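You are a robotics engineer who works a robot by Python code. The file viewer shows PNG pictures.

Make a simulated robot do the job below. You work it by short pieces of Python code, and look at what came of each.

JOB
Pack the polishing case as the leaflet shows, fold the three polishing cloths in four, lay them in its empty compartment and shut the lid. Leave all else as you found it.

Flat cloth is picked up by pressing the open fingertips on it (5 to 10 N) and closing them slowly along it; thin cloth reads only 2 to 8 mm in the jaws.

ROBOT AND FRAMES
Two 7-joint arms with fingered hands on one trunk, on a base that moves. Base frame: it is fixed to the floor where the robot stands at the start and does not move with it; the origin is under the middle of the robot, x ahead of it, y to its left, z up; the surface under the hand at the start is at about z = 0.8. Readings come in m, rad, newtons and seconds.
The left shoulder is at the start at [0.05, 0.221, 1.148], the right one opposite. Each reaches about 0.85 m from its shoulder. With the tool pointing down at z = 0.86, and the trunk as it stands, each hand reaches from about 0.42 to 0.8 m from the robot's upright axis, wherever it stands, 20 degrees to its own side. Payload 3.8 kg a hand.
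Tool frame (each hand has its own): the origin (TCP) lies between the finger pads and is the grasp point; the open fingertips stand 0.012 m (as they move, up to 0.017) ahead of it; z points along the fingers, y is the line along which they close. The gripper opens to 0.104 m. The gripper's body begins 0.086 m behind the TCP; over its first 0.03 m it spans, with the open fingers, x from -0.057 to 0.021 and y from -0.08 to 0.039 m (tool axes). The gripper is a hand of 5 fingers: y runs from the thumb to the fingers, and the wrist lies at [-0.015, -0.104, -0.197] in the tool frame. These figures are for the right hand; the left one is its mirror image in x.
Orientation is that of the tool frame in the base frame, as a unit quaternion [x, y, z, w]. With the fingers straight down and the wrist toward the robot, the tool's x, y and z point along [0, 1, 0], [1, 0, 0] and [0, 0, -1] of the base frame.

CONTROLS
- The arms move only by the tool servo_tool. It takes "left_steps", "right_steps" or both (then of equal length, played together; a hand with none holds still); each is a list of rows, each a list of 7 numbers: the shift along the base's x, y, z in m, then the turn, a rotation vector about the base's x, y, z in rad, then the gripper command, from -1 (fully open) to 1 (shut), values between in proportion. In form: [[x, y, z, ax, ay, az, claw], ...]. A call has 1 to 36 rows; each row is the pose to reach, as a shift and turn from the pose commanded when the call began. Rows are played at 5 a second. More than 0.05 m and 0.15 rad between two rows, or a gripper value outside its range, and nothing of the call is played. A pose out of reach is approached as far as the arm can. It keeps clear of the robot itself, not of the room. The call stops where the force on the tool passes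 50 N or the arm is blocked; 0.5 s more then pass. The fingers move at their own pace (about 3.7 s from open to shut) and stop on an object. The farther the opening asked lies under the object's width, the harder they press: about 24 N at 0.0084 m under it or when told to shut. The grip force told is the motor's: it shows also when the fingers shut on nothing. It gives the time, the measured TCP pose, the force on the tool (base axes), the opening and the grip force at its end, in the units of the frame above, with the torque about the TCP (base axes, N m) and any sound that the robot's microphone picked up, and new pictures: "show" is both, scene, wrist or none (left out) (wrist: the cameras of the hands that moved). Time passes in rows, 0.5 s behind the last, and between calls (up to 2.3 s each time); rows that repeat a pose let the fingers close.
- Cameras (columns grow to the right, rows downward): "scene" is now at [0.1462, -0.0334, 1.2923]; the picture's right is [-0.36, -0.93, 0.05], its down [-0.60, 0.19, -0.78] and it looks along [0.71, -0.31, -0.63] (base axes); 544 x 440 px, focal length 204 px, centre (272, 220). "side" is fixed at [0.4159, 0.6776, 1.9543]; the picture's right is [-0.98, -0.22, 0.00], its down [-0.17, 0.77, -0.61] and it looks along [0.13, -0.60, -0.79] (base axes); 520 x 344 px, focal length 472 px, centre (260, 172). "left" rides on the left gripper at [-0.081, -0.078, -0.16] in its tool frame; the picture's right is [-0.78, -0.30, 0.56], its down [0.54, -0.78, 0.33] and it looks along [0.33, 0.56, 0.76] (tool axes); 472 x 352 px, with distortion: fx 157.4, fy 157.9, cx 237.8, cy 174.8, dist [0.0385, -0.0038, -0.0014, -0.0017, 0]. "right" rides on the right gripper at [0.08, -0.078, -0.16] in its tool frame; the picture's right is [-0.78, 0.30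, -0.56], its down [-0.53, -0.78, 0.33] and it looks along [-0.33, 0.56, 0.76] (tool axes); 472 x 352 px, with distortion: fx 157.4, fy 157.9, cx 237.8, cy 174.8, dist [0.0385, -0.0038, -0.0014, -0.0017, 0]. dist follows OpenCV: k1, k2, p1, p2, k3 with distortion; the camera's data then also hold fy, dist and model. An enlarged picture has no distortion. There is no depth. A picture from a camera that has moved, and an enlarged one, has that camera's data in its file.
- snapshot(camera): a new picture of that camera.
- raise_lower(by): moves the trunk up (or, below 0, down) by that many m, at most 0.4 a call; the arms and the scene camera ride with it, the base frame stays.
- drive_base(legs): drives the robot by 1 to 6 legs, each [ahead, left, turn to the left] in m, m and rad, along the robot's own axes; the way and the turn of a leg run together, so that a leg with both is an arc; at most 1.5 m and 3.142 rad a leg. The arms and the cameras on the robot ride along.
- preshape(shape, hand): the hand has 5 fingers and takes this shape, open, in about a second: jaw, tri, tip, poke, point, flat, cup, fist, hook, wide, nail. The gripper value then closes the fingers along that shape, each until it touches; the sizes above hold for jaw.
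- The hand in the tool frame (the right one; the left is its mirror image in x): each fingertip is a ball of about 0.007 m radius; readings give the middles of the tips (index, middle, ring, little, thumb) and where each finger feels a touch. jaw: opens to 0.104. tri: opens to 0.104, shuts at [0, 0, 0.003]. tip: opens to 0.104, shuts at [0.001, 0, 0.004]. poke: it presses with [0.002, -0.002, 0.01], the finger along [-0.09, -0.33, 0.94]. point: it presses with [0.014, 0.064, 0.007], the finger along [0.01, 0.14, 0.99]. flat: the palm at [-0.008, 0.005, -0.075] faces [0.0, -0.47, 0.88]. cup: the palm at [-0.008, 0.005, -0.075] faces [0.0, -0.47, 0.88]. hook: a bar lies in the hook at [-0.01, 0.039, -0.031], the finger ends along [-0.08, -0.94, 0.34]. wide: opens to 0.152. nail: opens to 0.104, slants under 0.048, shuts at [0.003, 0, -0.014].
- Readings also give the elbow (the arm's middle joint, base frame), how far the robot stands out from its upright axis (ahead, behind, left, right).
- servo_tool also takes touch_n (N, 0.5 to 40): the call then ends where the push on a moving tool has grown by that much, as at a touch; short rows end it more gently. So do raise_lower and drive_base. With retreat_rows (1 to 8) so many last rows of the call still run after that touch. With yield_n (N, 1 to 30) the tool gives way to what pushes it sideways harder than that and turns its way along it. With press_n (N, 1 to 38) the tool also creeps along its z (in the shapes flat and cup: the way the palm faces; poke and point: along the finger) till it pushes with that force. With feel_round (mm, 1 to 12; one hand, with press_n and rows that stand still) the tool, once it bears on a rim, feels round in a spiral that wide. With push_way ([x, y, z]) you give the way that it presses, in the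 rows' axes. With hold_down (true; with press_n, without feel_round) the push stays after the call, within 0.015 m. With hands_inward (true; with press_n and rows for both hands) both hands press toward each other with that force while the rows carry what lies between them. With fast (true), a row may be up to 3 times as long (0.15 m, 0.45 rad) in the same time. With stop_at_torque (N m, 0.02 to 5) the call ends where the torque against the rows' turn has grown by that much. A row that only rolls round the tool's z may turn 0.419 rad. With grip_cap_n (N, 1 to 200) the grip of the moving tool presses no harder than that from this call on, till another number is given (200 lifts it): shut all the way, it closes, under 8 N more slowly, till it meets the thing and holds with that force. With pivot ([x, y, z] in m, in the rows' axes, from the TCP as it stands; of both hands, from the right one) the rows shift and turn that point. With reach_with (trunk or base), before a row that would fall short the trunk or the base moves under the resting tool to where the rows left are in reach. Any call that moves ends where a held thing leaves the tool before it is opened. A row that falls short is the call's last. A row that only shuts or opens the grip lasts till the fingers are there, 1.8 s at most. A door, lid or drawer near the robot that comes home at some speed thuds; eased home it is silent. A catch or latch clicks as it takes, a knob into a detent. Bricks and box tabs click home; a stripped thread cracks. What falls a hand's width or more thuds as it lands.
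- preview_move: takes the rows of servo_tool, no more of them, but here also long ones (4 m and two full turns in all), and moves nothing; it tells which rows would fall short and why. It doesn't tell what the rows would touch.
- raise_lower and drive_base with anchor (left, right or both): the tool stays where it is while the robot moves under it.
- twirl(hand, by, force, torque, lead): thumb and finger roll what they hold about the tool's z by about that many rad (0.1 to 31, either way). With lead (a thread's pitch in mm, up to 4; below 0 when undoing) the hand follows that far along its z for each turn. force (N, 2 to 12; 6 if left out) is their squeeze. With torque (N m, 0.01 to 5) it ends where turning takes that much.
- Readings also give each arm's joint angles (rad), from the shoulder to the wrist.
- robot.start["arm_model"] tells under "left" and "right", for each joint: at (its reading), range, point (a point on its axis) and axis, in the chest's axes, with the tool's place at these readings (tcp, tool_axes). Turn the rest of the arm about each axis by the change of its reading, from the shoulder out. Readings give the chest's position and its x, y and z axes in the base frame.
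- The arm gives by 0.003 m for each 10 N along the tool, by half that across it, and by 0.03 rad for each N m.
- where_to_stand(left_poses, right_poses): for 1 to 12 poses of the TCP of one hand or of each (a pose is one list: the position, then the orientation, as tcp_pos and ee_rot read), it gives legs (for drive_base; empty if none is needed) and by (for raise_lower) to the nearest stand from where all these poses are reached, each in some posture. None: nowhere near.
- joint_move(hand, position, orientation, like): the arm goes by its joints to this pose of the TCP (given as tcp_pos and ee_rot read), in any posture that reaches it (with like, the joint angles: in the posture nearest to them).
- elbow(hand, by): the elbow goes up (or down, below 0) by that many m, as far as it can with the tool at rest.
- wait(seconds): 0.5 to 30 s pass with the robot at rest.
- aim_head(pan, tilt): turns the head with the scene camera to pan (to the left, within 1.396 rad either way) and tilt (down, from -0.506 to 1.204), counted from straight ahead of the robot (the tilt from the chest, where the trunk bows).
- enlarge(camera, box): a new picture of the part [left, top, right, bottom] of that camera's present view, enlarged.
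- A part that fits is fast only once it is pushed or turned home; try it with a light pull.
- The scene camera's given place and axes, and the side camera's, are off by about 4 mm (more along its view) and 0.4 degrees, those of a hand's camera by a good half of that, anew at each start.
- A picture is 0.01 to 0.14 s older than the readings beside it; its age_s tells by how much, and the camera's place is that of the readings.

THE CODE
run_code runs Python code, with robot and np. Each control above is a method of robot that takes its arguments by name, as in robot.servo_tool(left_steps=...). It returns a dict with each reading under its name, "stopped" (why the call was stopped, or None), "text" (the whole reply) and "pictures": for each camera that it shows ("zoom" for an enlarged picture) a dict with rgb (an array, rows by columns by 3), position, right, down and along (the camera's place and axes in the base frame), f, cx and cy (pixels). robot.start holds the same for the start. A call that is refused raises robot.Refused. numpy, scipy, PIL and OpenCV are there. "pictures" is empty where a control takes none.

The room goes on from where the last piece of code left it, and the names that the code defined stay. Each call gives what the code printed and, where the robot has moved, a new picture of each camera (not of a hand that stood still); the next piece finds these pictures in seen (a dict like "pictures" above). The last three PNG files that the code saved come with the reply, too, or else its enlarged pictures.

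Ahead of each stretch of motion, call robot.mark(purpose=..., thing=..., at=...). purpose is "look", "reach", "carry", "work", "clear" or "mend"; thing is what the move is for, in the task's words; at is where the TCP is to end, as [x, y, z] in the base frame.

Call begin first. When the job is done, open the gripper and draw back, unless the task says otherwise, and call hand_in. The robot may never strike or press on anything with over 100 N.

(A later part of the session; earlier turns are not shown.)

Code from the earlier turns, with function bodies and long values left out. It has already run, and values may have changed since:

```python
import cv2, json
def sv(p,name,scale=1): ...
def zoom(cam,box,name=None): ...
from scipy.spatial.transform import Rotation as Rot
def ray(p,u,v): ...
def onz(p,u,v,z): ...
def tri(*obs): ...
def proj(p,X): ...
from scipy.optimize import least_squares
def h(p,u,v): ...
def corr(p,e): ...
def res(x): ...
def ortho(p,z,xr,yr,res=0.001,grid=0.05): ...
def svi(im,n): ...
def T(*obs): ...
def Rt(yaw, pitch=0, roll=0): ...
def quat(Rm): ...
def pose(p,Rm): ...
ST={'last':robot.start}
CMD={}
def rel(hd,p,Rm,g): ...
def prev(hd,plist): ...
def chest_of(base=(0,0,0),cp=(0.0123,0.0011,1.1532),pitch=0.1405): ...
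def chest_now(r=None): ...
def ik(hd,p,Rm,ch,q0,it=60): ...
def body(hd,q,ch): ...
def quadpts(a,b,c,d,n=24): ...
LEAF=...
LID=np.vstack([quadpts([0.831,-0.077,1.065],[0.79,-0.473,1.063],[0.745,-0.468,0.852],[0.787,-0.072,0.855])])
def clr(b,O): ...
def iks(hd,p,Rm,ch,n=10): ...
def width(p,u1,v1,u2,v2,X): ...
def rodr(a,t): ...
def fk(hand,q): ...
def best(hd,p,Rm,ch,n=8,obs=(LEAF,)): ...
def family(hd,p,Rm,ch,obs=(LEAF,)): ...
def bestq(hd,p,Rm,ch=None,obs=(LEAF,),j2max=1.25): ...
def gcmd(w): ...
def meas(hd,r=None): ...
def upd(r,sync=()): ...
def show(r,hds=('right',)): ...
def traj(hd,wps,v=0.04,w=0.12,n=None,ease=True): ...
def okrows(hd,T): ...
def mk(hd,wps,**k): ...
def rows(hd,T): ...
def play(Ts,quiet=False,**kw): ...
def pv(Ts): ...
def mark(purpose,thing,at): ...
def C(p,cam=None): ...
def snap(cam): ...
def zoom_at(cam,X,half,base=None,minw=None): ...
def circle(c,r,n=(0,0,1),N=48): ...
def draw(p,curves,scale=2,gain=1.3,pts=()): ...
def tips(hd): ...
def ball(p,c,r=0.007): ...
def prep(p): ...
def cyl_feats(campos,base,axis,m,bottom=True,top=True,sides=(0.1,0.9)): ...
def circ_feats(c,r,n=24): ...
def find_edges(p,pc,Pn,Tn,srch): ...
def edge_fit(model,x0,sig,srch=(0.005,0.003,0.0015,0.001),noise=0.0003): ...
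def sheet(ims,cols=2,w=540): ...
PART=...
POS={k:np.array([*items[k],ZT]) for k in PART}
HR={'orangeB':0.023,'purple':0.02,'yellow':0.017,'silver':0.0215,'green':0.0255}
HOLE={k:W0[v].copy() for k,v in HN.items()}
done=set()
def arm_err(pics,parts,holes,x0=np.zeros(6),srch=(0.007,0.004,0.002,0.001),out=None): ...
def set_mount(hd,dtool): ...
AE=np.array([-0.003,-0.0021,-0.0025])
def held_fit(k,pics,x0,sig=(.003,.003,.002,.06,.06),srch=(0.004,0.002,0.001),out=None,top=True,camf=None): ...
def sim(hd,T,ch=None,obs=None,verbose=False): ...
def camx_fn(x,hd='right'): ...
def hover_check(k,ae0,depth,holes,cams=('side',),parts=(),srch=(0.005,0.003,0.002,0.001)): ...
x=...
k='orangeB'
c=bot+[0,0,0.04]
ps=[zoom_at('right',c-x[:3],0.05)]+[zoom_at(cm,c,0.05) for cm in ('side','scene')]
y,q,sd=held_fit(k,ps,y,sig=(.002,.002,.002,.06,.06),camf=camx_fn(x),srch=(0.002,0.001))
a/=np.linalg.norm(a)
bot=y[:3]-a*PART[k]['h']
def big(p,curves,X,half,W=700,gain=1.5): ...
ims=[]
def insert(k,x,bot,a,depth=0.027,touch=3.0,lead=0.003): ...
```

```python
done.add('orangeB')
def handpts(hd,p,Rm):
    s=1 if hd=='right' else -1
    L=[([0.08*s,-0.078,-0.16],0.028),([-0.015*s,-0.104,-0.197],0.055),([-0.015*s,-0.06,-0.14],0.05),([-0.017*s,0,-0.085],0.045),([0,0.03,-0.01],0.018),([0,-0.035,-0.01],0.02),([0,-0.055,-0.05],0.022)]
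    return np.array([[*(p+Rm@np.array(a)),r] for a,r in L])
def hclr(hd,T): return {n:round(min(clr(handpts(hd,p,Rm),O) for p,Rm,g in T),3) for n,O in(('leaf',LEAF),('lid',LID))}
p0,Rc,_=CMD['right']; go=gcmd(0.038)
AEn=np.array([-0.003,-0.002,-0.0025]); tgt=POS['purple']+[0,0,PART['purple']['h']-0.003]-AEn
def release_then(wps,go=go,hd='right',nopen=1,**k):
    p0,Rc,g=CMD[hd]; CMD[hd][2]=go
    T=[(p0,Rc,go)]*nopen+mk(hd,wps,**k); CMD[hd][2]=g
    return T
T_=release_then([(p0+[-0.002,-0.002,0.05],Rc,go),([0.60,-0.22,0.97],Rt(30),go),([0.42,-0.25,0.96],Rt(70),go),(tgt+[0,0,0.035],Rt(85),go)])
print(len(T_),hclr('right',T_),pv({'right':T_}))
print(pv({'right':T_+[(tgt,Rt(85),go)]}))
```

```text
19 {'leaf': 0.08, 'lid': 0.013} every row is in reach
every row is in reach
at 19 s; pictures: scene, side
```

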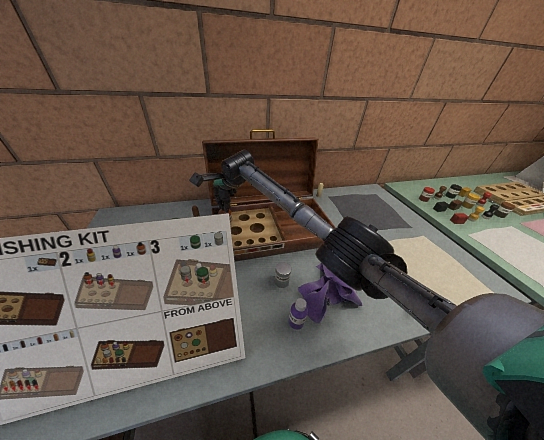

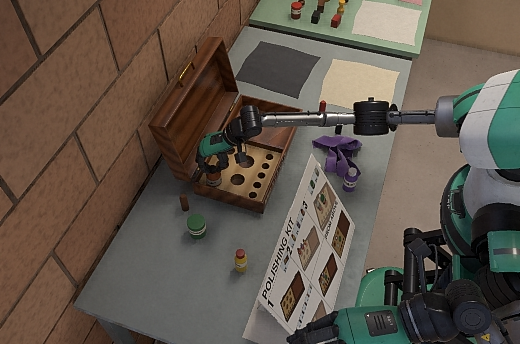

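```python
mark('reach','purple bottle (after letting go of the orange one)',tgt)
r=play({'right':T_})
def pre_check(k,ae0,parts,holes=(),half=0.1,srch=(0.006,0.004,0.002,0.001)):
    br=snap('right'); ps=[zoom_at('right',POS[k]+[0,0,0.04]-ae0,half,br)]
    if holes: ps.append(zoom_at('right',[0.655,-0.16,0.825],0.11,br))
    x,q,sd=arm_err(ps,list(parts),list(holes),x0=np.r_[ae0,0,0,0],out='a.png',srch=srch)
    p,Rm=meas('right'); top=POS[k]+[0,0,PART[k]['h']]
    e=x[:3]+np.cross(x[3:],top-p)*0
    print('arm err',x,q,'sd',sd); return x
x=pre_check('purple',AEn,['purple','silver'],half=0.13)
```

```text
t 25.1 stopped: None
  right [ 0.3382 -0.1942  0.9127] ypr [84.8  0.2  0.2] F [-0.2, 0.0, -0.2] w 0.0383 gf 0.0 q [0.2, 1.16, -0.07, 2.31, 1.7, -1.37, -0.74] elb [0.0871, -0.4881, 1.031]
  | right joints allow a turn about the tool's z of: [0.524, -2.967]
arm err [-0.0001 -0.0024  0.0009  0.0028  0.0194 -0.0012] [(63, 104)] sd [0.0003 0.0004 0.0006 0.0031 0.0032 0.0019]
at 25 s; pictures: scene, right, side, a.png
```

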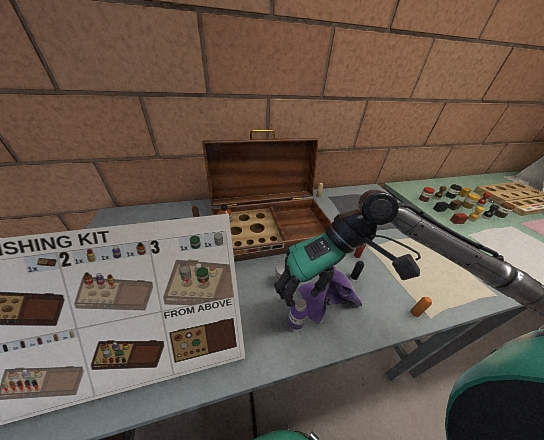

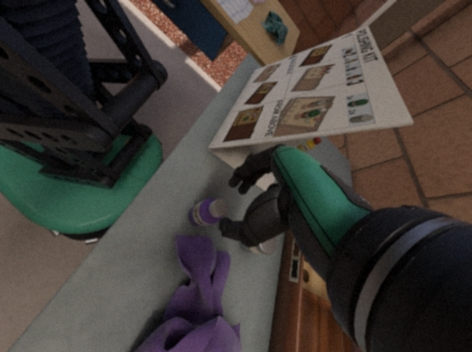

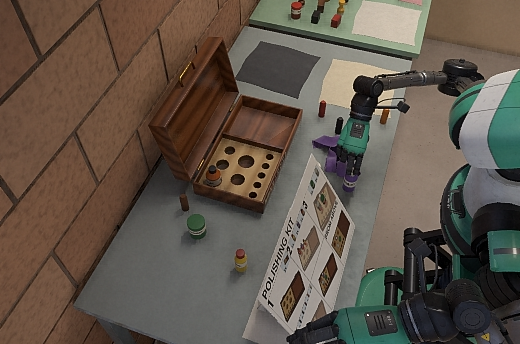

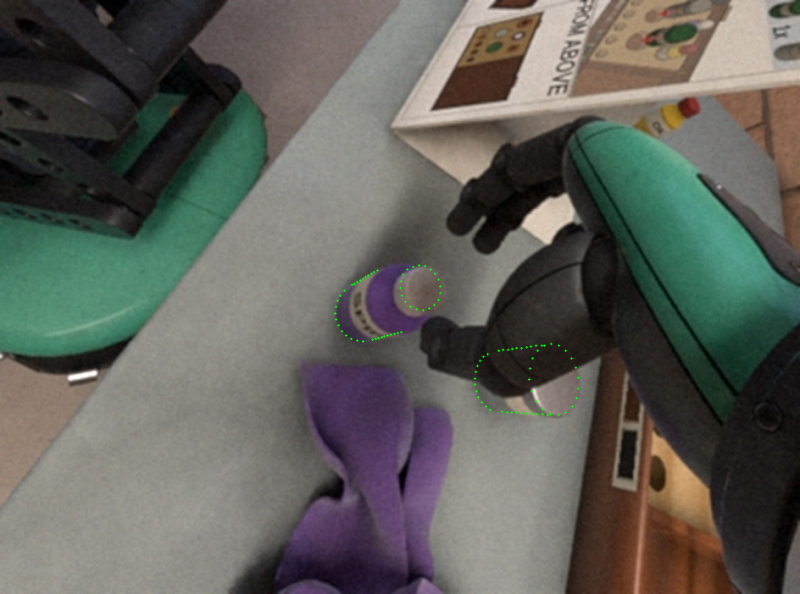

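```python
def arm_err(pics,parts,holes,x0=np.zeros(6),srch=(0.007,0.004,0.002,0.001),out=None,srot=0.008,strn=(.005,.005,.005)):
    hd=pics[0]['cam']
    def model(x):
        o=[];f=camx_fn(x,hd)
        for p in pics:
            pc=f(p)
            F=[cyl_feats(pc['position'],POS[k],(0,0,1),PART[k],bottom=k not in done,sides=(0.1,0.9) if k not in done else (0.55,0.9)) for k in parts]+[circ_feats(HOLE[k],HR[k]) for k in holes]
            o.append((p,pc,np.vstack([f_[0] for f_ in F]),np.vstack([f_[1] for f_ in F])))
        return o
    x,q,sd=edge_fit(model,x0,list(strn)+[srot]*3,srch=srch)
    if out: svi(sheet([draw({**pc,'cam':'none'},[(Pn,(0,255,0))],2) for p,pc,Pn,Tn in model(x)],min(2,len(pics)),800),out)
    return x,q,sd
POS['orangeB']=HOLE['orangeB']-[0,0,0.0235]
pw=zoom_at('right',POS['purple']+[0,0,0.05],0.05)
x,q,sd=arm_err([pw],['purple'],[],x0=np.r_[-0.003,-0.002,-0.002,0,0,0],srot=0.002,strn=(.004,.004,.002),out='a.png'); print(x,q,sd)
def tipviews(x,cams=('scene','side'),hd='right',idx=(0,1,4),extra=(),half=0.05):
    tp=tips(hd)[list(idx)]+x[:3]; c=tp.mean(0)-[0,0,0.01]; ims=[]
    for cm in cams:
        z=zoom_at(cm,c,half); ims.append(big(z,[(ball(z,t),(0,255,0)) for t in tp]+list(extra),c,half))
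    return sheet(ims,len(ims),700)
svi(tipviews(x,extra=[(circle(POS['purple']+[0,0,PART['purple']['h']],0.011),(255,0,0))]),'b.png')
```

```text
[ 0.0104  0.0104 -0.0284 -0.1733  0.1647 -0.    ] [(29, 52)] [0.0005 0.0004 0.0019 0.0052 0.0063 0.002 ]
at 25 s; pictures: a.png, b.png
```

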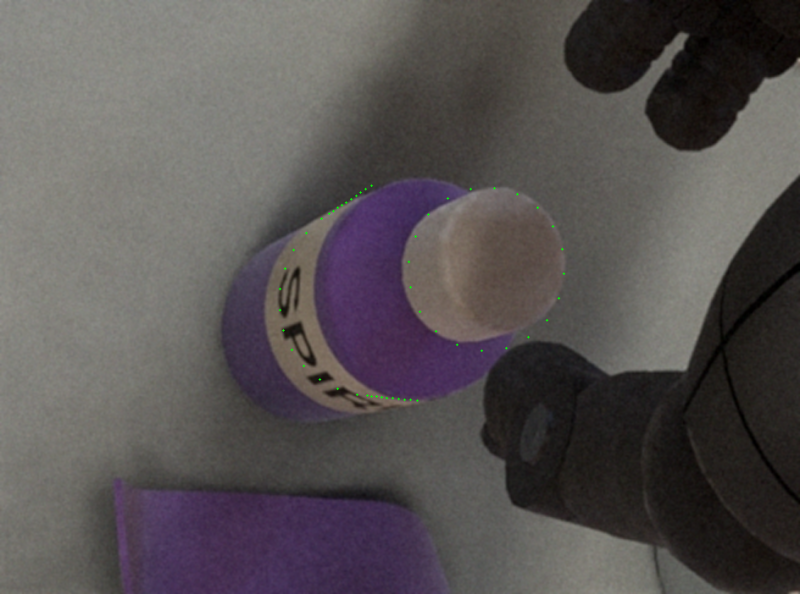

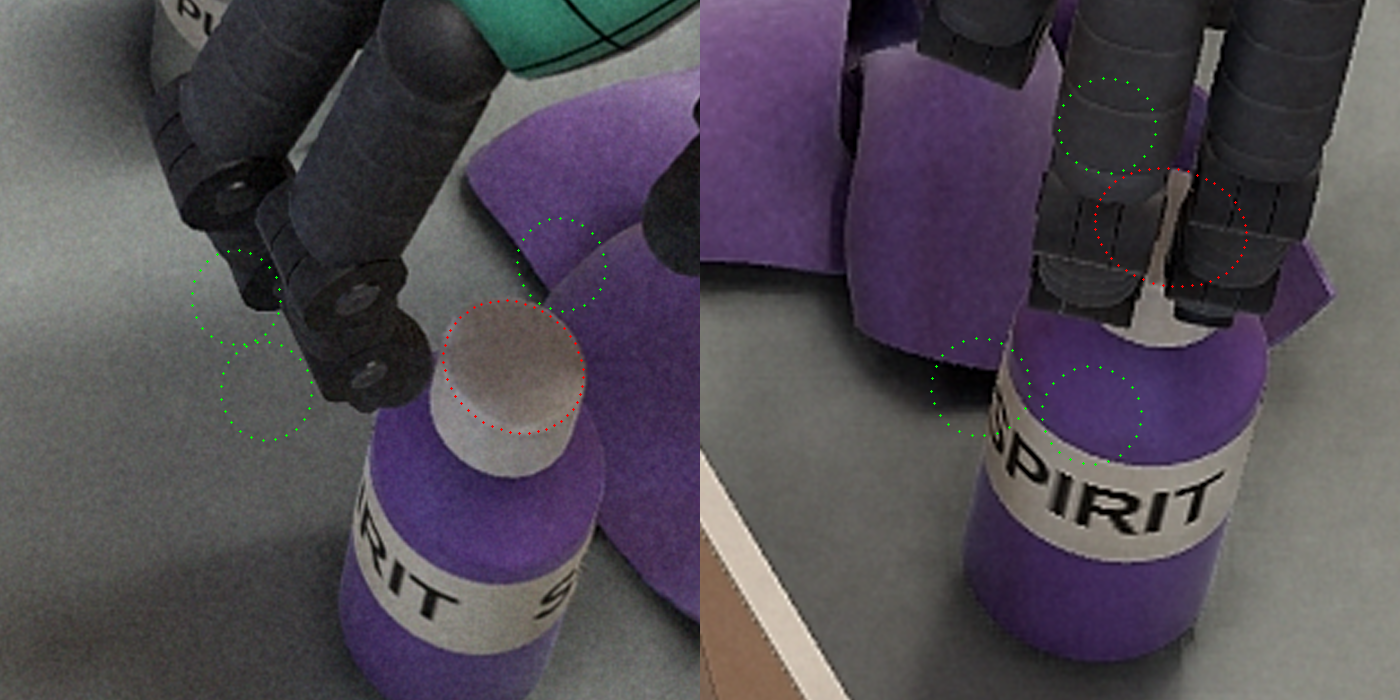

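```python
def edge_fit(model,x0,sig,srch=(0.005,0.003,0.0015,0.001),noise=0.0005):
    x0=np.array(x0,float);sig=np.array(sig,float);x=x0.copy()
    for s in srch:
        Es=[find_edges(p,pc,Pn,Tn,s) for p,pc,Pn,Tn in model(x)]
        fs=max(0.0003,s*0.3)
        def rs(y,raw=False):
            r=[(((proj(pc,Pn)-e[0])*e[1]).sum(1)/e[2]) for (p,pc,Pn,Tn),e in zip(model(x0+y*sig),Es)]
            if raw: return r
            r=np.concatenate(r); w=np.concatenate([np.sqrt(e[3]) for e in Es])
            return np.r_[np.sign(r)*np.sqrt(np.log1p((r/fs)**2))*w*(0.0003/noise)*1.5,y]
        so=least_squares(rs,(x-x0)/sig,max_nfev=20,diff_step=None)
        x=x0+so.x*sig
    rr=rs(so.x,True)
    q=[(int((np.abs(a[e[3]>0.2])<0.0004).sum()),int((e[3]>0.2).sum())) for a,e in zip(rr,Es)]
    sd=np.sqrt(np.diag(np.linalg.inv(so.jac.T@so.jac)))*sig
    return x,q,sd
x,q,sd=arm_err([pw],['purple'],[],x0=np.r_[-0.002,-0.002,-0.002,0,0,0],srot=0.004,strn=(.003,.003,.002),out='a.png',srch=(0.003,0.002,0.001)); print(x,q,sd)
svi(tipviews(x,extra=[(circle(POS['purple']+[0,0,PART['purple']['h']],0.011),(255,0,0))]),'b.png')
```

```text
[-0.0013 -0.0006 -0.0049 -0.0029 -0.0045 -0.    ] [(43, 51)] [0.0004 0.0003 0.0008 0.0025 0.0028 0.004 ]
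at 25 s; pictures: a.png, b.png
```

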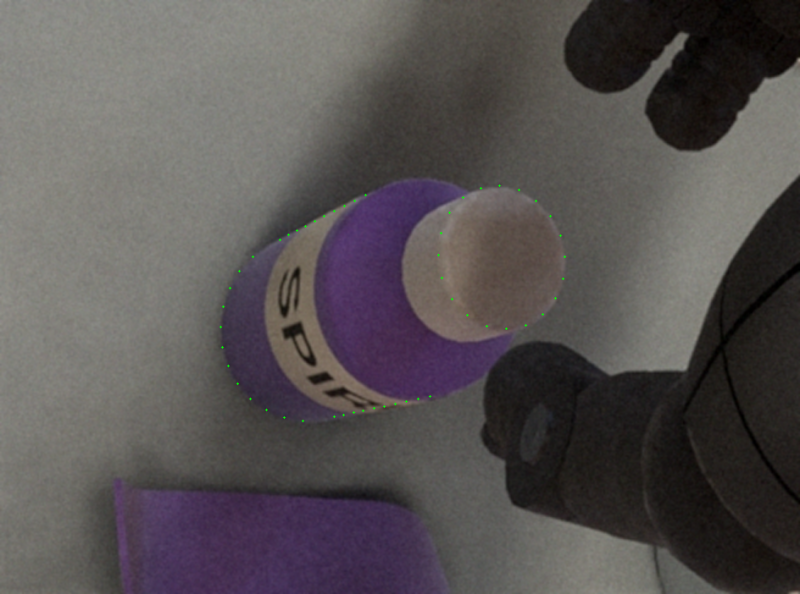

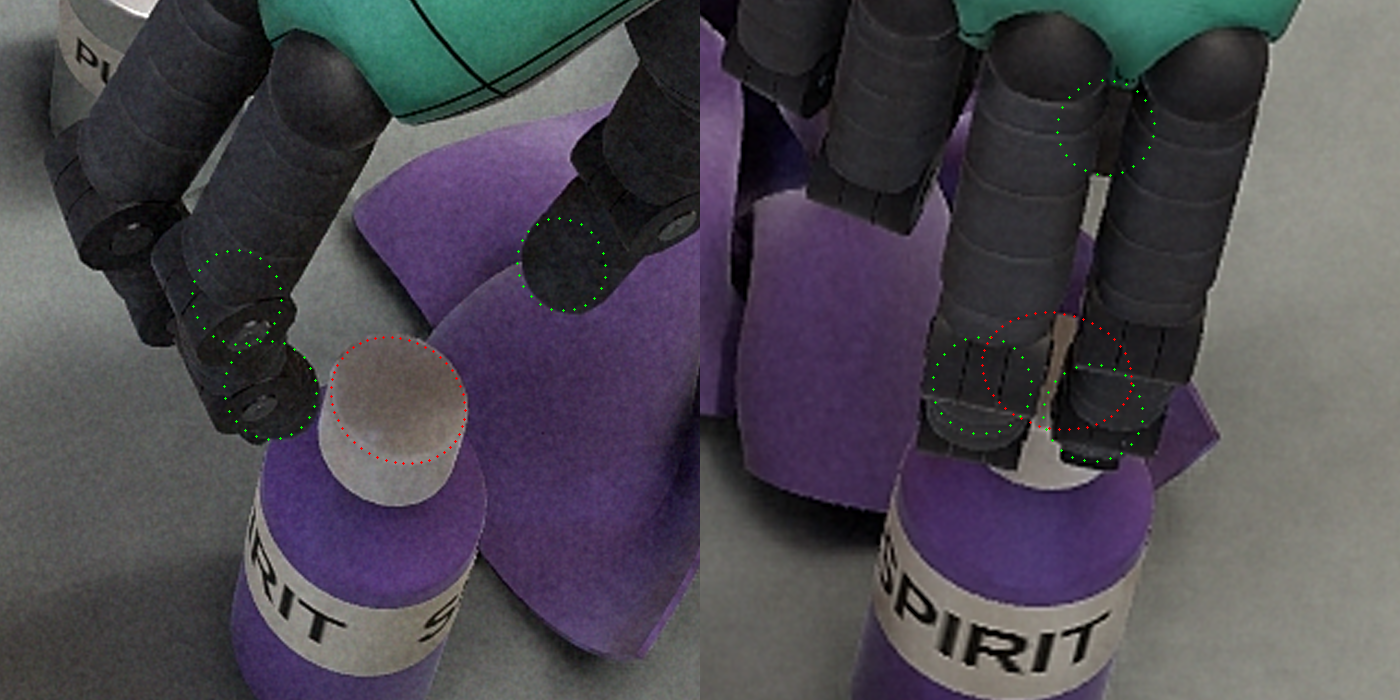

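```python
def grasp(k,x,below=0.003,cap=14,go=None,off=(0.0003,0.0003),Rm=None):
    p,Rmeas=meas('right'); pc,Rc,g=CMD['right']; Rc=Rc if Rm is None else Rm
    top=POS[k]+[0,0,PART[k]['h']]
    tg=top-[0,0,below]-x[:3]-Rc@np.array([off[0],off[1],0])+(pc-p)
    mid=np.r_[tg[:2],tg[2]+0.6*(pc[2]-tg[2])]
    T=mk('right',[(mid,Rc,g),(tg,Rc,g if go is None else go)],v=0.012)
    T+=[(tg,Rc,1.0)]
    r=play({'right':T},grip_cap_n=cap); print(r['right_fingertips'][:2],r['right_fingertips'][4])
    return r
r=grasp('purple',x)
c=POS['purple']+[0,0,0.045]
ps=[zoom_at('scene',c,0.06),zoom_at('side',c,0.06),zoom_at('right',c,0.05)]
y,q,sd=held_fit('purple',ps,[*(POS['purple']+[0,0,PART['purple']['h']]),0,0],out='a.png',srch=(0.002,0.001),camf=camx_fn(x)); print(y,q)
```

```text
t 28.1 stopped: None
  right [ 0.3365 -0.1957  0.8791] ypr [84.8  0.1  0.2] F [-0.4, -0.1, 0.2] w 0.0143 gf 10.3 q [0.11, 1.14, -0.08, 2.29, 1.63, -1.31, -0.8] elb [0.0749, -0.4859, 1.0239]
  | right_touch: [[0.0061, 0.0076, 0.0043], [-0.0064, 0.0077, 0.0048], -, -, [-0.0001, -0.0121, 0.0029]]
  | right joints allow a turn about the tool's z of: [0.524, -2.967]
[[0.009, 0.0114, 0.0042], [-0.008, 0.0116, 0.0045]] [-0.0001, -0.0179, 0.0035]
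[ 0.3351 -0.1981  0.878   0.0261  0.0052] [(31, 47), (25, 42), (32, 49)]
at 28 s; pictures: scene, right, side, a.png
```

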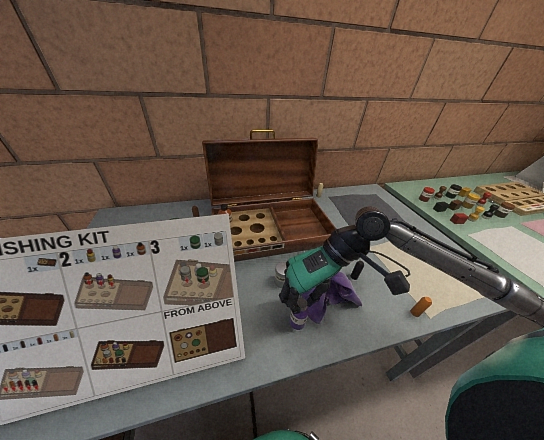

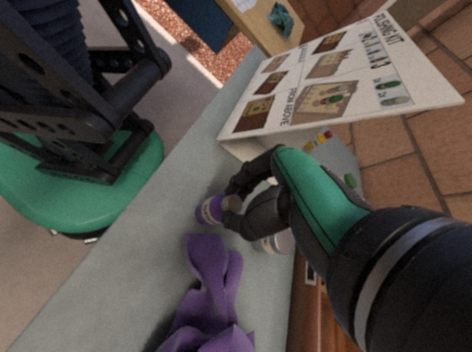

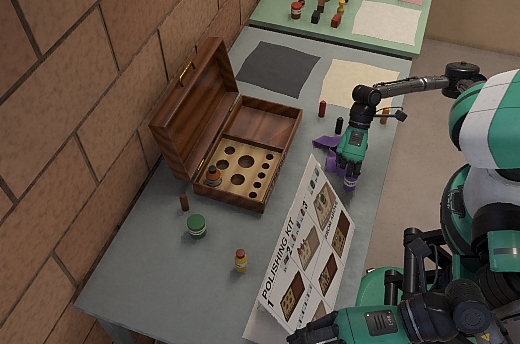

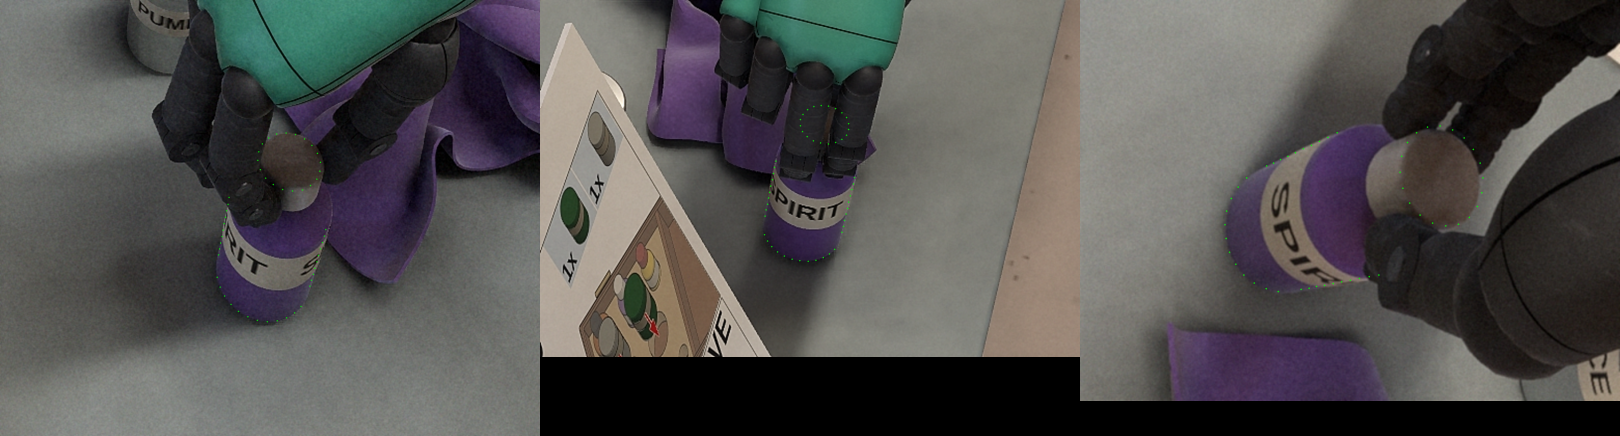

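```python
kn1=zoom('right',[0,0,240,250]); kn1['cam']='right'; kn2=zoom('side',[345,210,465,344]); kn2['cam']='side'
svi(sheet([draw(kn1,[],2,2.0),draw(kn2,[],2,2.0)],2,900),'c.png')
k='purple'; AEh=np.array([-0.0008,0,-0.005]); hov=HOLE[k]+[0,0,0.011+0.080]-AEh
p0=CMD['right'][0]
T_=mk('right',[(p0+[0.004,-0.004,0.07],Rt(83),1),([0.46,-0.235,0.975],Rt(58),1),(hov+[-0.012,-0.004,0.04],Rt(15),1),(hov,Rt(15),1)])
print(hclr('right',T_),pv({'right':T_}))
mark('carry','purple bottle',HOLE[k]+[0,0,0.06])
if pv({'right':T_}).startswith('every'):
    r=play({'right':T_})
def hover_check(k,ae0,depth,holes,cams=('side','scene'),parts=(),srch=(0.005,0.003,0.002,0.001),tilt0=(0,0),off0=(0,0)):
    br=snap('right'); p,Rm=meas('right')
    p1=zoom_at('right',[0.655,-0.16,0.825],0.11,br)
    x,q,sd=arm_err([p1],list(parts),holes,x0=np.r_[ae0,0,0,0],out='a.png',srch=srch); print('arm err',x,q)
    top=p+x[:3]+[0,0,depth]+Rm@np.array([*off0,0]); c=top-[0,0,PART[k]['h']*0.6]
    ps=[zoom_at('right',c-x[:3],0.05,br)]+[zoom_at(cm,c,0.05) for cm in cams]
    y,q,sd=held_fit(k,ps,[*top,*tilt0],sig=(.0015,.0015,.0015,.04,.04),camf=camx_fn(x),srch=(0.003,0.002,0.001))
    a=np.array([y[3],y[4],1]);a/=np.linalg.norm(a); bot=y[:3]-a*PART[k]['h']
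    print('top in tool',Rm.T@(y[:3]-p-x[:3]),'tilt deg',np.degrees(y[3:]).round(1),q,'sd',sd,'\nbottom - hole',bot-HOLE[k])
    ims=[]
    for p_ in ps:
        pc={**camx_fn(x)(p_),'cam':'none'}
        ims.append(big(pc,[(cyl_feats(pc['position'],bot,a,PART[k])[0],(0,255,0)),(circle(HOLE[k],HR[k]),(0,255,255))],c,0.055))
    svi(sheet(ims,3,600),'b.png')
    return x,a,bot
x,a,bot=hover_check(k,AEh,0.004,['silver','green','cream','orangeS','red','brown'],parts=['brown'],off0=(0,-0.001))
```

```text
{'leaf': 0.082, 'lid': 0.024} every row is in reach
t 31.8 stopped: None
  right [ 0.7229 -0.1734  0.9214] ypr [15.2  0.2  0.3] F [0.0, 0.2, -0.8] w 0.0135 gf 13.6 q [1.29, 0.35, -0.72, 0.96, 0.78, -1.2, 0.07] elb [0.3159, -0.3011, 1.052]
  | right_touch: [[0.0071, 0.0075, 0.0041], [-0.0062, 0.0085, 0.0039], -, -, [0.0001, -0.0134, 0.0027]]
  | right joints allow a turn about the tool's z of: [1.222, -0.524]
arm err [-0.0012  0.0007 -0.0038 -0.0041  0.0026 -0.005 ] [(136, 151)]
top in tool [-0.0011 -0.0031 -0.0032] tilt deg [ 0.5 -2. ] [(15, 48), (40, 52), (31, 49)] sd [0.0001 0.0002 0.0001 0.0023 0.0024] 
bottom - hole [-0.0035  0.0017  0.0125]
at 32 s; pictures: scene, right, side, c.png, a.png, b.png
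```

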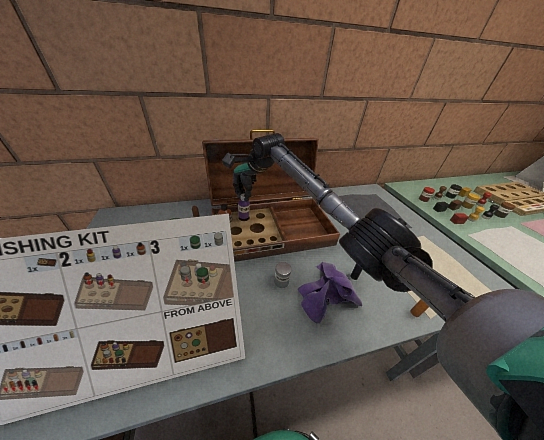

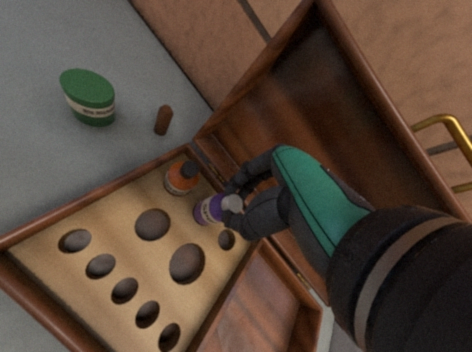

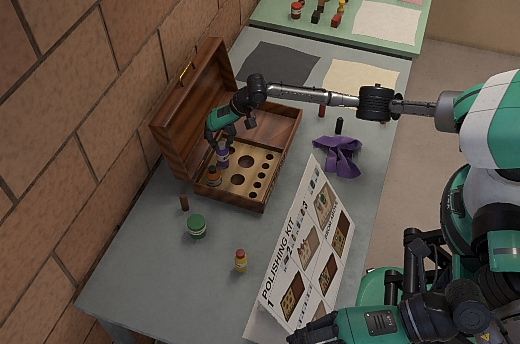

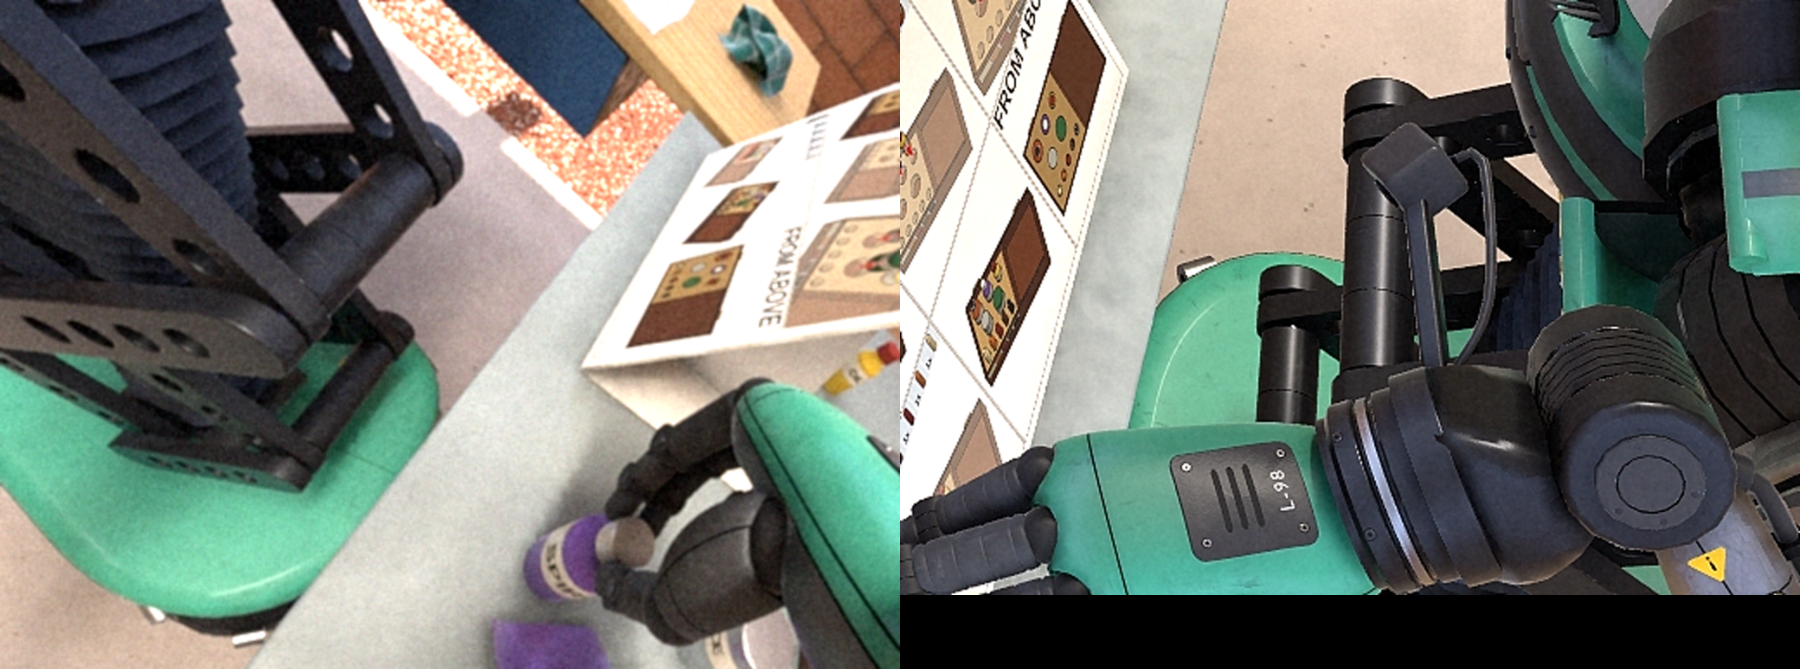

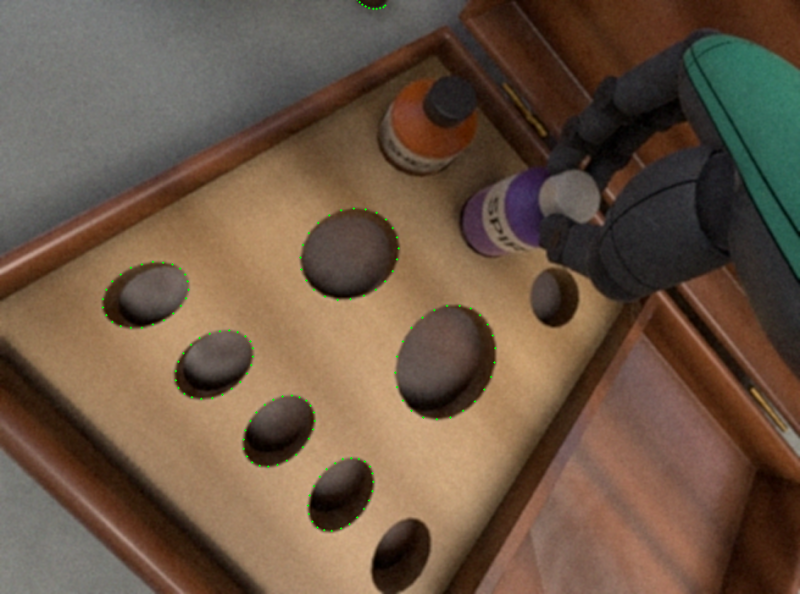

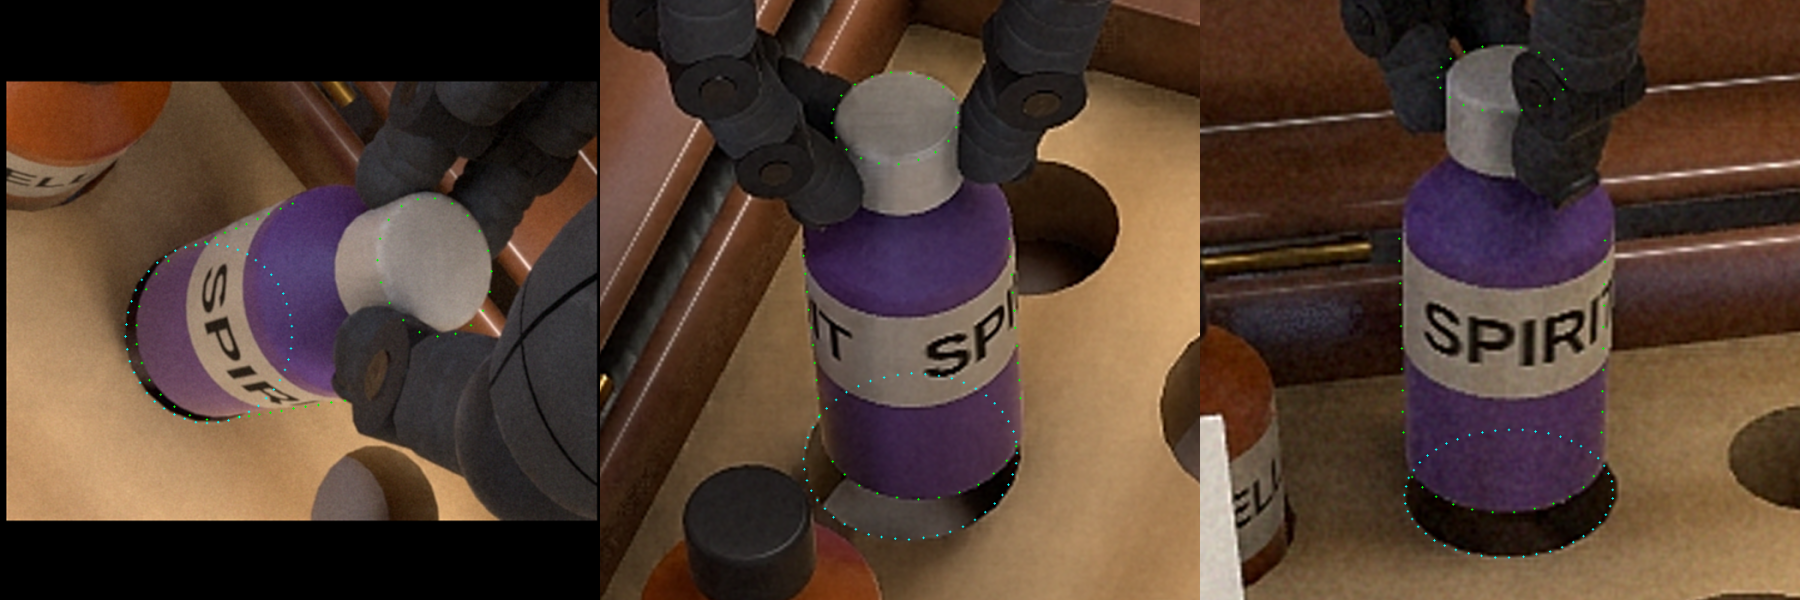

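```python
def held_fit(k,pics,x0,sig=(.003,.003,.002,.06,.06),srch=(0.004,0.002,0.001),out=None,top=True,camf=None,nobot=('right',)):
    m=PART[k]
    def model(x):
        a=np.array([x[3],x[4],1.0]);a/=np.linalg.norm(a); o=[]
        for p in pics:
            pc=camf(p) if camf else C(p)
            o.append((p,pc,*cyl_feats(pc['position'],x[:3]-a*m['h'],a,m,top=top and p['cam']!='scene',bottom=p['cam'] not in nobot,sides=(0.15,0.85))))
        return o
    x,q,sd=edge_fit(model,x0,sig,srch=srch)
    if out: svi(sheet([draw({**pc,'cam':'none'},[(Pn,(0,255,0))],2) for p,pc,Pn,Tn in model(x)],min(3,len(pics)),540),out)
    return x,q,sd
x,a,bot=hover_check(k,AEh,0.004,['silver','green','cream','orangeS','red','brown','black','yellow'],off0=(-0.001,-0.002))
for nm,o in {'knee R':[(kn1,305/900*472,345/900*472),(kn2,(1380-900)/900*520,100/900*520)]}.items(): print(nm,T(*o))
print('base FR',T((kn1,250/900*472,638/900*472),(kn2,(1197-900)/900*520,265/900*520)))
print('low knee R',T((kn1,298/900*472,480/900*472),(kn2,(1290-900)/900*520,278/900*520)))
```

```text
arm err [-0.0021 -0.0002 -0.0033  0.0042 -0.0056 -0.0053] [(168, 188)]
top in tool [-0.0009 -0.0022 -0.0026] tilt deg [ 0.5 -2.4] [(24, 39), (40, 52), (18, 32)] sd [0.0001 0.0002 0.0002 0.0026 0.0025] 
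bottom - hole [-0.0035  0.0019  0.0125]
knee R (array([ 0.1412, -0.112 ,  0.7394]), [0.01, 0.01])
base FR (array([ 0.1553, -0.2764,  0.1623]), [0.0019, 0.0019])
low knee R (array([ 0.1345, -0.12  ,  0.4622]), [0.005, 0.005])
at 32 s; pictures: a.png, b.png
```

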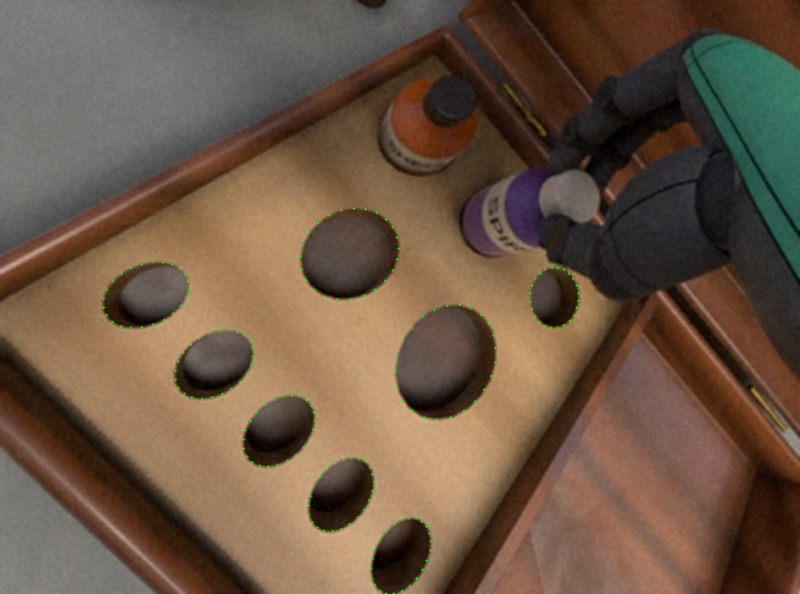

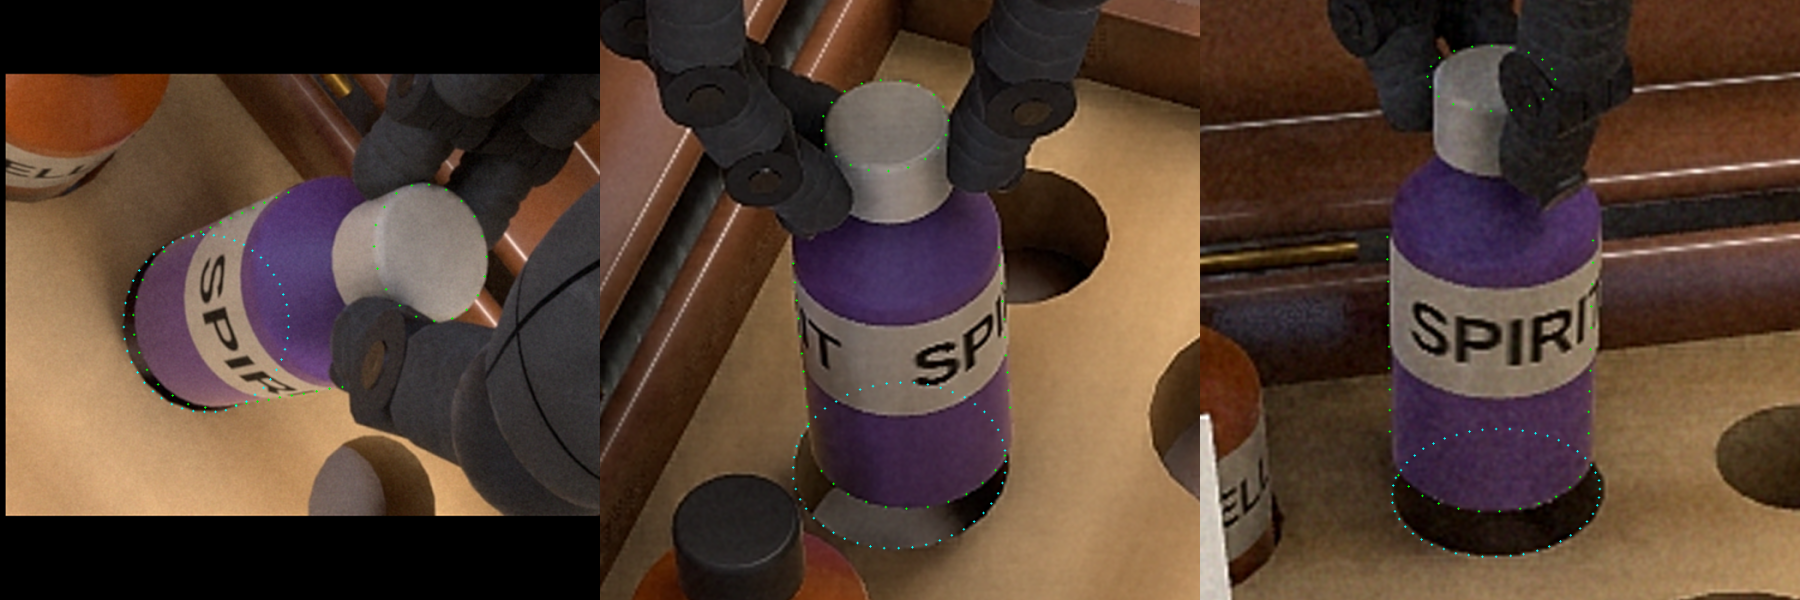

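```python
r,sunk=insert('purple',x,HOLE['purple']+[-0.0037,0.0008,0.012],[0.01,-0.028,1])
```

```text
t 34.6 stopped: stopped in row 10 (right hand): the force on the tool changed by as much as was asked; the commanded pose now lies on the row's line, as far along as the tool got
  right [ 0.726  -0.1713  0.8872] ypr [15.2  0.1 -1.5] F [-0.3, -0.1, -0.5] w 0.0132 gf 13.8 q [1.25, 0.32, -0.74, 0.93, 0.74, -1.13, 0.07] elb [0.313, -0.295, 1.0412]
  | right_touch: [[0.0066, 0.0081, 0.0044], [-0.0063, 0.0078, 0.0039], -, -, [-0.0002, -0.0128, 0.0028]]
  | right joints allow a turn about the tool's z of: [1.222, -0.524]
  | stopped in row 10 (right hand): the force on the tool changed by as much as was asked; the commanded pose now lies on the row's line, as far along as the tool got
base below the tray top by 0.0222
at 35 s; pictures: scene, right, side
```

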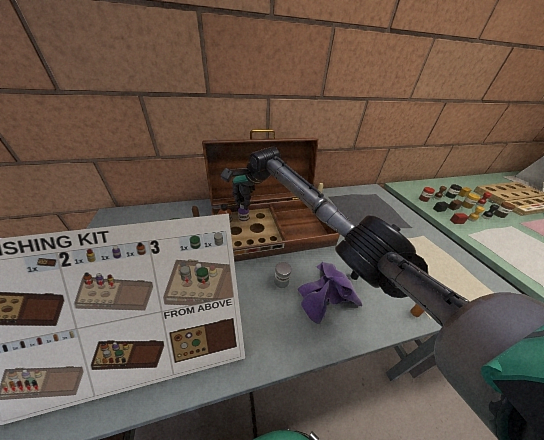

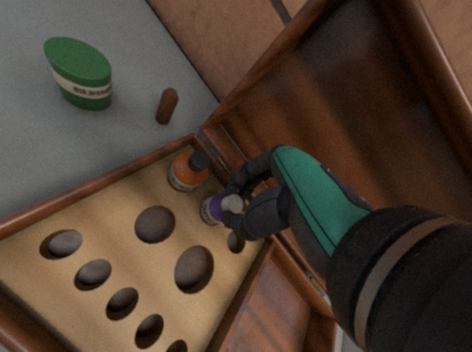

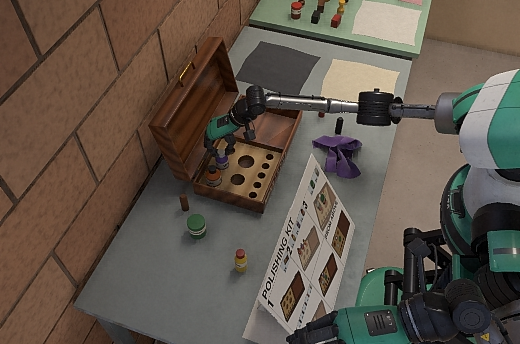

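```python
done.add('purple'); POS['purple']=HOLE['purple']-[0,0,0.0235]
def swivel(hd,q,ch):
    cp,cR=ch; t,Rr,pts,axs=fk(hd,q); S,El,Wr=(cR@pts[[1,3,5]].T).T+cp
    u=(Wr-S)/np.linalg.norm(Wr-S); o=El-S;o-=u*(o@u)
    out=np.cross(u,[0,0,1])*(1 if hd=='right' else -1);out/=np.linalg.norm(out); up=np.array([0,0,1.])-u*u[2];up/=np.linalg.norm(up)
    return np.degrees(np.arctan2(o@up,o@out))
def table_(p,Rm,ch,sw=(-45,-20,0,20),hd='right'):
    F=[f for f in family(hd,p,Rm,ch) if f[2][1]<1.57]
    if not F: return 'none'
    s=np.array([swivel(hd,f[2],ch) for f in F]); o=[]
    for a in sw:
        i=np.abs(s-a).argmin()
        o.append('%d: c%.3f m%.2f'%(a,F[i][1],F[i][0]) if abs(s[i]-a)<6 else '%d: -'%a)
    return ' | '.join(o)
for base in [(0,0,30),(0,-0.08,35),(-0.01,-0.12,40),(0.0,-0.05,45)]:
    ch=chest_of(base); print(base)
    for nm,p,yws in [('yellow',(0.5876,0.1307,0.875),(105,120)),('green',(0.7321,0.0531,0.845),(45,65)),('brown',(0.7904,-0.0146,0.85),(25,)),('silver',(0.448,-0.2067,0.85),(60,90)),('h_ye',(0.715,-0.233,0.9),(20,))]:
        for yw in yws: print('  ',nm,yw,table_(p,Rt(yw),ch))
```

```text
(0, 0, 30)
   yellow 105 -45: c-0.002 m0.50 | -20: c0.029 m0.76 | 0: c0.033 m0.85 | 20: c0.033 m0.48
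   yellow 120 -45: c-0.003 m0.38 | -20: c0.028 m0.62 | 0: c0.044 m0.77 | 20: c0.058 m0.40
   green 45 -45: c0.037 m0.87 | -20: c0.064 m1.08 | 0: c0.074 m1.08 | 20: c0.081 m0.54
   green 65 -45: c0.046 m0.81 | -20: c0.071 m0.99 | 0: c0.081 m0.99 | 20: c0.086 m0.58
   brown 25 -45: c0.062 m0.90 | -20: c0.085 m1.03 | 0: c0.094 m1.03 | 20: c0.100 m0.55
   silver 60 -45: c0.084 m0.21 | -20: c0.084 m0.21 | 0: - | 20: -
   silver 90 -45: c0.075 m0.24 | -20: c0.075 m0.35 | 0: c0.075 m0.03 | 20: -
   h_ye 20 -45: c0.164 m0.68 | -20: c0.164 m0.94 | 0: c0.164 m0.85 | 20: -
(0, -0.08, 35)
   yellow 105 none
   yellow 120 -45: c0.017 m0.47 | -20: c0.045 m0.69 | 0: c0.057 m0.73 | 20: c0.058 m0.38
   green 45 -45: c0.059 m0.88 | -20: c0.082 m1.06 | 0: c0.093 m1.06 | 20: c0.097 m0.57
   green 65 -45: c0.070 m0.85 | -20: c0.092 m0.96 | 0: c0.101 m0.96 | 20: c0.105 m0.58
   brown 25 -45: c0.085 m0.89 | -20: c0.108 m1.02 | 0: c0.118 m1.02 | 20: c0.121 m0.56
   silver 60 -45: c0.084 m0.07 | -20: c0.084 m0.07 | 0: - | 20: -
   silver 90 -45: c0.075 m0.26 | -20: c0.075 m0.26 | 0: c0.075 m0.02 | 20: -
   h_ye 20 -45: c0.164 m0.65 | -20: c0.164 m0.84 | 0: c0.164 m0.63 | 20: -
(-0.01, -0.12, 40)
   yellow 105 -45: c0.024 m0.61 | -20: c0.033 m0.83 | 0: c0.033 m0.87 | 20: c0.033 m0.52
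   yellow 120 -45: c0.022 m0.49 | -20: c0.043 m0.67 | 0: c0.056 m0.77 | 20: c0.058 m0.36
   green 45 -45: c0.063 m0.88 | -20: c0.087 m1.07 | 0: c0.096 m1.09 | 20: c0.099 m0.56
   green 65 -45: c0.077 m0.88 | -20: c0.096 m0.91 | 0: c0.105 m0.91 | 20: c0.107 m0.58
   brown 25 -45: c0.092 m0.90 | -20: c0.114 m0.98 | 0: c0.123 m0.98 | 20: c0.125 m0.58
   silver 60 -45: c0.084 m0.05 | -20: c0.084 m0.05 | 0: - | 20: -
   silver 90 -45: c0.075 m0.23 | -20: c0.075 m0.23 | 0: c0.075 m0.03 | 20: -
   h_ye 20 -45: c0.164 m0.63 | -20: c0.164 m0.81 | 0: c0.164 m0.33 | 20: -
(0.0, -0.05, 45)
   yellow 105 -45: c0.016 m0.51 | -20: c0.033 m0.81 | 0: c0.033 m0.93 | 20: c0.033 m0.35
   yellow 120 -45: c0.019 m0.40 | -20: c0.052 m0.66 | 0: c0.058 m0.78 | 20: c0.058 m0.43
   green 45 -45: c0.055 m0.82 | -20: c0.084 m1.03 | 0: c0.096 m1.08 | 20: c0.102 m0.42
   green 65 -45: c0.066 m0.77 | -20: c0.096 m1.02 | 0: c0.108 m1.16 | 20: c0.114 m0.48
   brown 25 -45: c0.081 m0.83 | -20: c0.109 m1.01 | 0: c0.121 m1.18 | 20: c0.127 m0.43
   silver 60 -45: c0.084 m0.09 | -20: c0.084 m0.09 | 0: - | 20: -
   silver 90 -45: c0.075 m0.25 | -20: c0.075 m0.21 | 0: - | 20: -
   h_ye 20 -45: c0.164 m0.64 | -20: c0.164 m0.47 | 0: c0.164 m0.01 | 20: -
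at 35 s; pictures: none, as the robot has not moved
```

```python
def leg_to(x,y,hdg):
    bx,by,bh=ST['last']['robot x, y, heading']; th=np.radians(hdg)-bh
    d=Rot.from_euler('z',-bh).as_matrix()[:2,:2]@np.array([x-bx,y-by])
    if abs(th)>1e-3:
        s,c=np.sin(th)/th,(1-np.cos(th))/th; d=np.linalg.solve([[s,-c],[c,s]],d)
    return [float(d[0]),float(d[1]),float(th)]
p0,Rc,_=CMD['right']
T_=release_then([(p0+[-0.002,0,0.045],Rc,go),([0.68,-0.16,0.97],Rt(40),go)])
mark('clear','purple bottle',[0.68,-0.16,0.97])
print(pv({'right':T_}))
r=play({'right':T_})
mark('reach','yellow bottle (base turned so the arm passes the leaflet)',[0.68,-0.16,0.97])
lg=leg_to(-0.01,-0.12,40); print(lg)
r=upd(robot.drive_base(legs=[lg],anchor='right'),sync=('left','right')); show(r,('right','left')); print(r['robot x, y, heading'],r['chest position'])
print('swivel',swivel('right',r['right_joint angles'],chest_now()))
```

```text
every row is in reach
t 37.7 stopped: None
  right [ 0.6794 -0.1604  0.9692] ypr [39.8 -0.4 -0.2] F [-0.3, 0.1, -0.1] w 0.0362 gf 0.1 q [1.28, 0.41, -0.63, 1.11, 1.03, -1.36, -0.33] elb [0.309, -0.3223, 1.0541]
  | right joints allow a turn about the tool's z of: [2.094, -0.524]
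[-0.049542165085988465, -0.11122617348542846, 0.6991317007977318]
t 44.2 stopped: None
  right [ 0.6814 -0.1563  0.9697] ypr [39.9 -0.1  0. ] F [0.0, 0.3, 0.0] w 0.0362 gf 0.1 q [0.1, 1.34, 0.27, 1.78, 1.28, -1.2, 0.16] elb [0.38, -0.4559, 1.0869]
  left [0.0038 0.4416 1.1997] ypr [ 60.2 -24.9   0.2] F [0.1, 0.3, -0.5] w 0.1037 gf 0.1 q [2.0, 1.94, -1.04, 2.4, 1.33, -1.41, 0.75] elb [-0.3561, 0.2441, 1.139]
[-0.0074, -0.1199, 0.707] [0.0014, -0.1114, 1.1532]
swivel -18.323477385444146
at 44 s; pictures: scene, right, left, side
```

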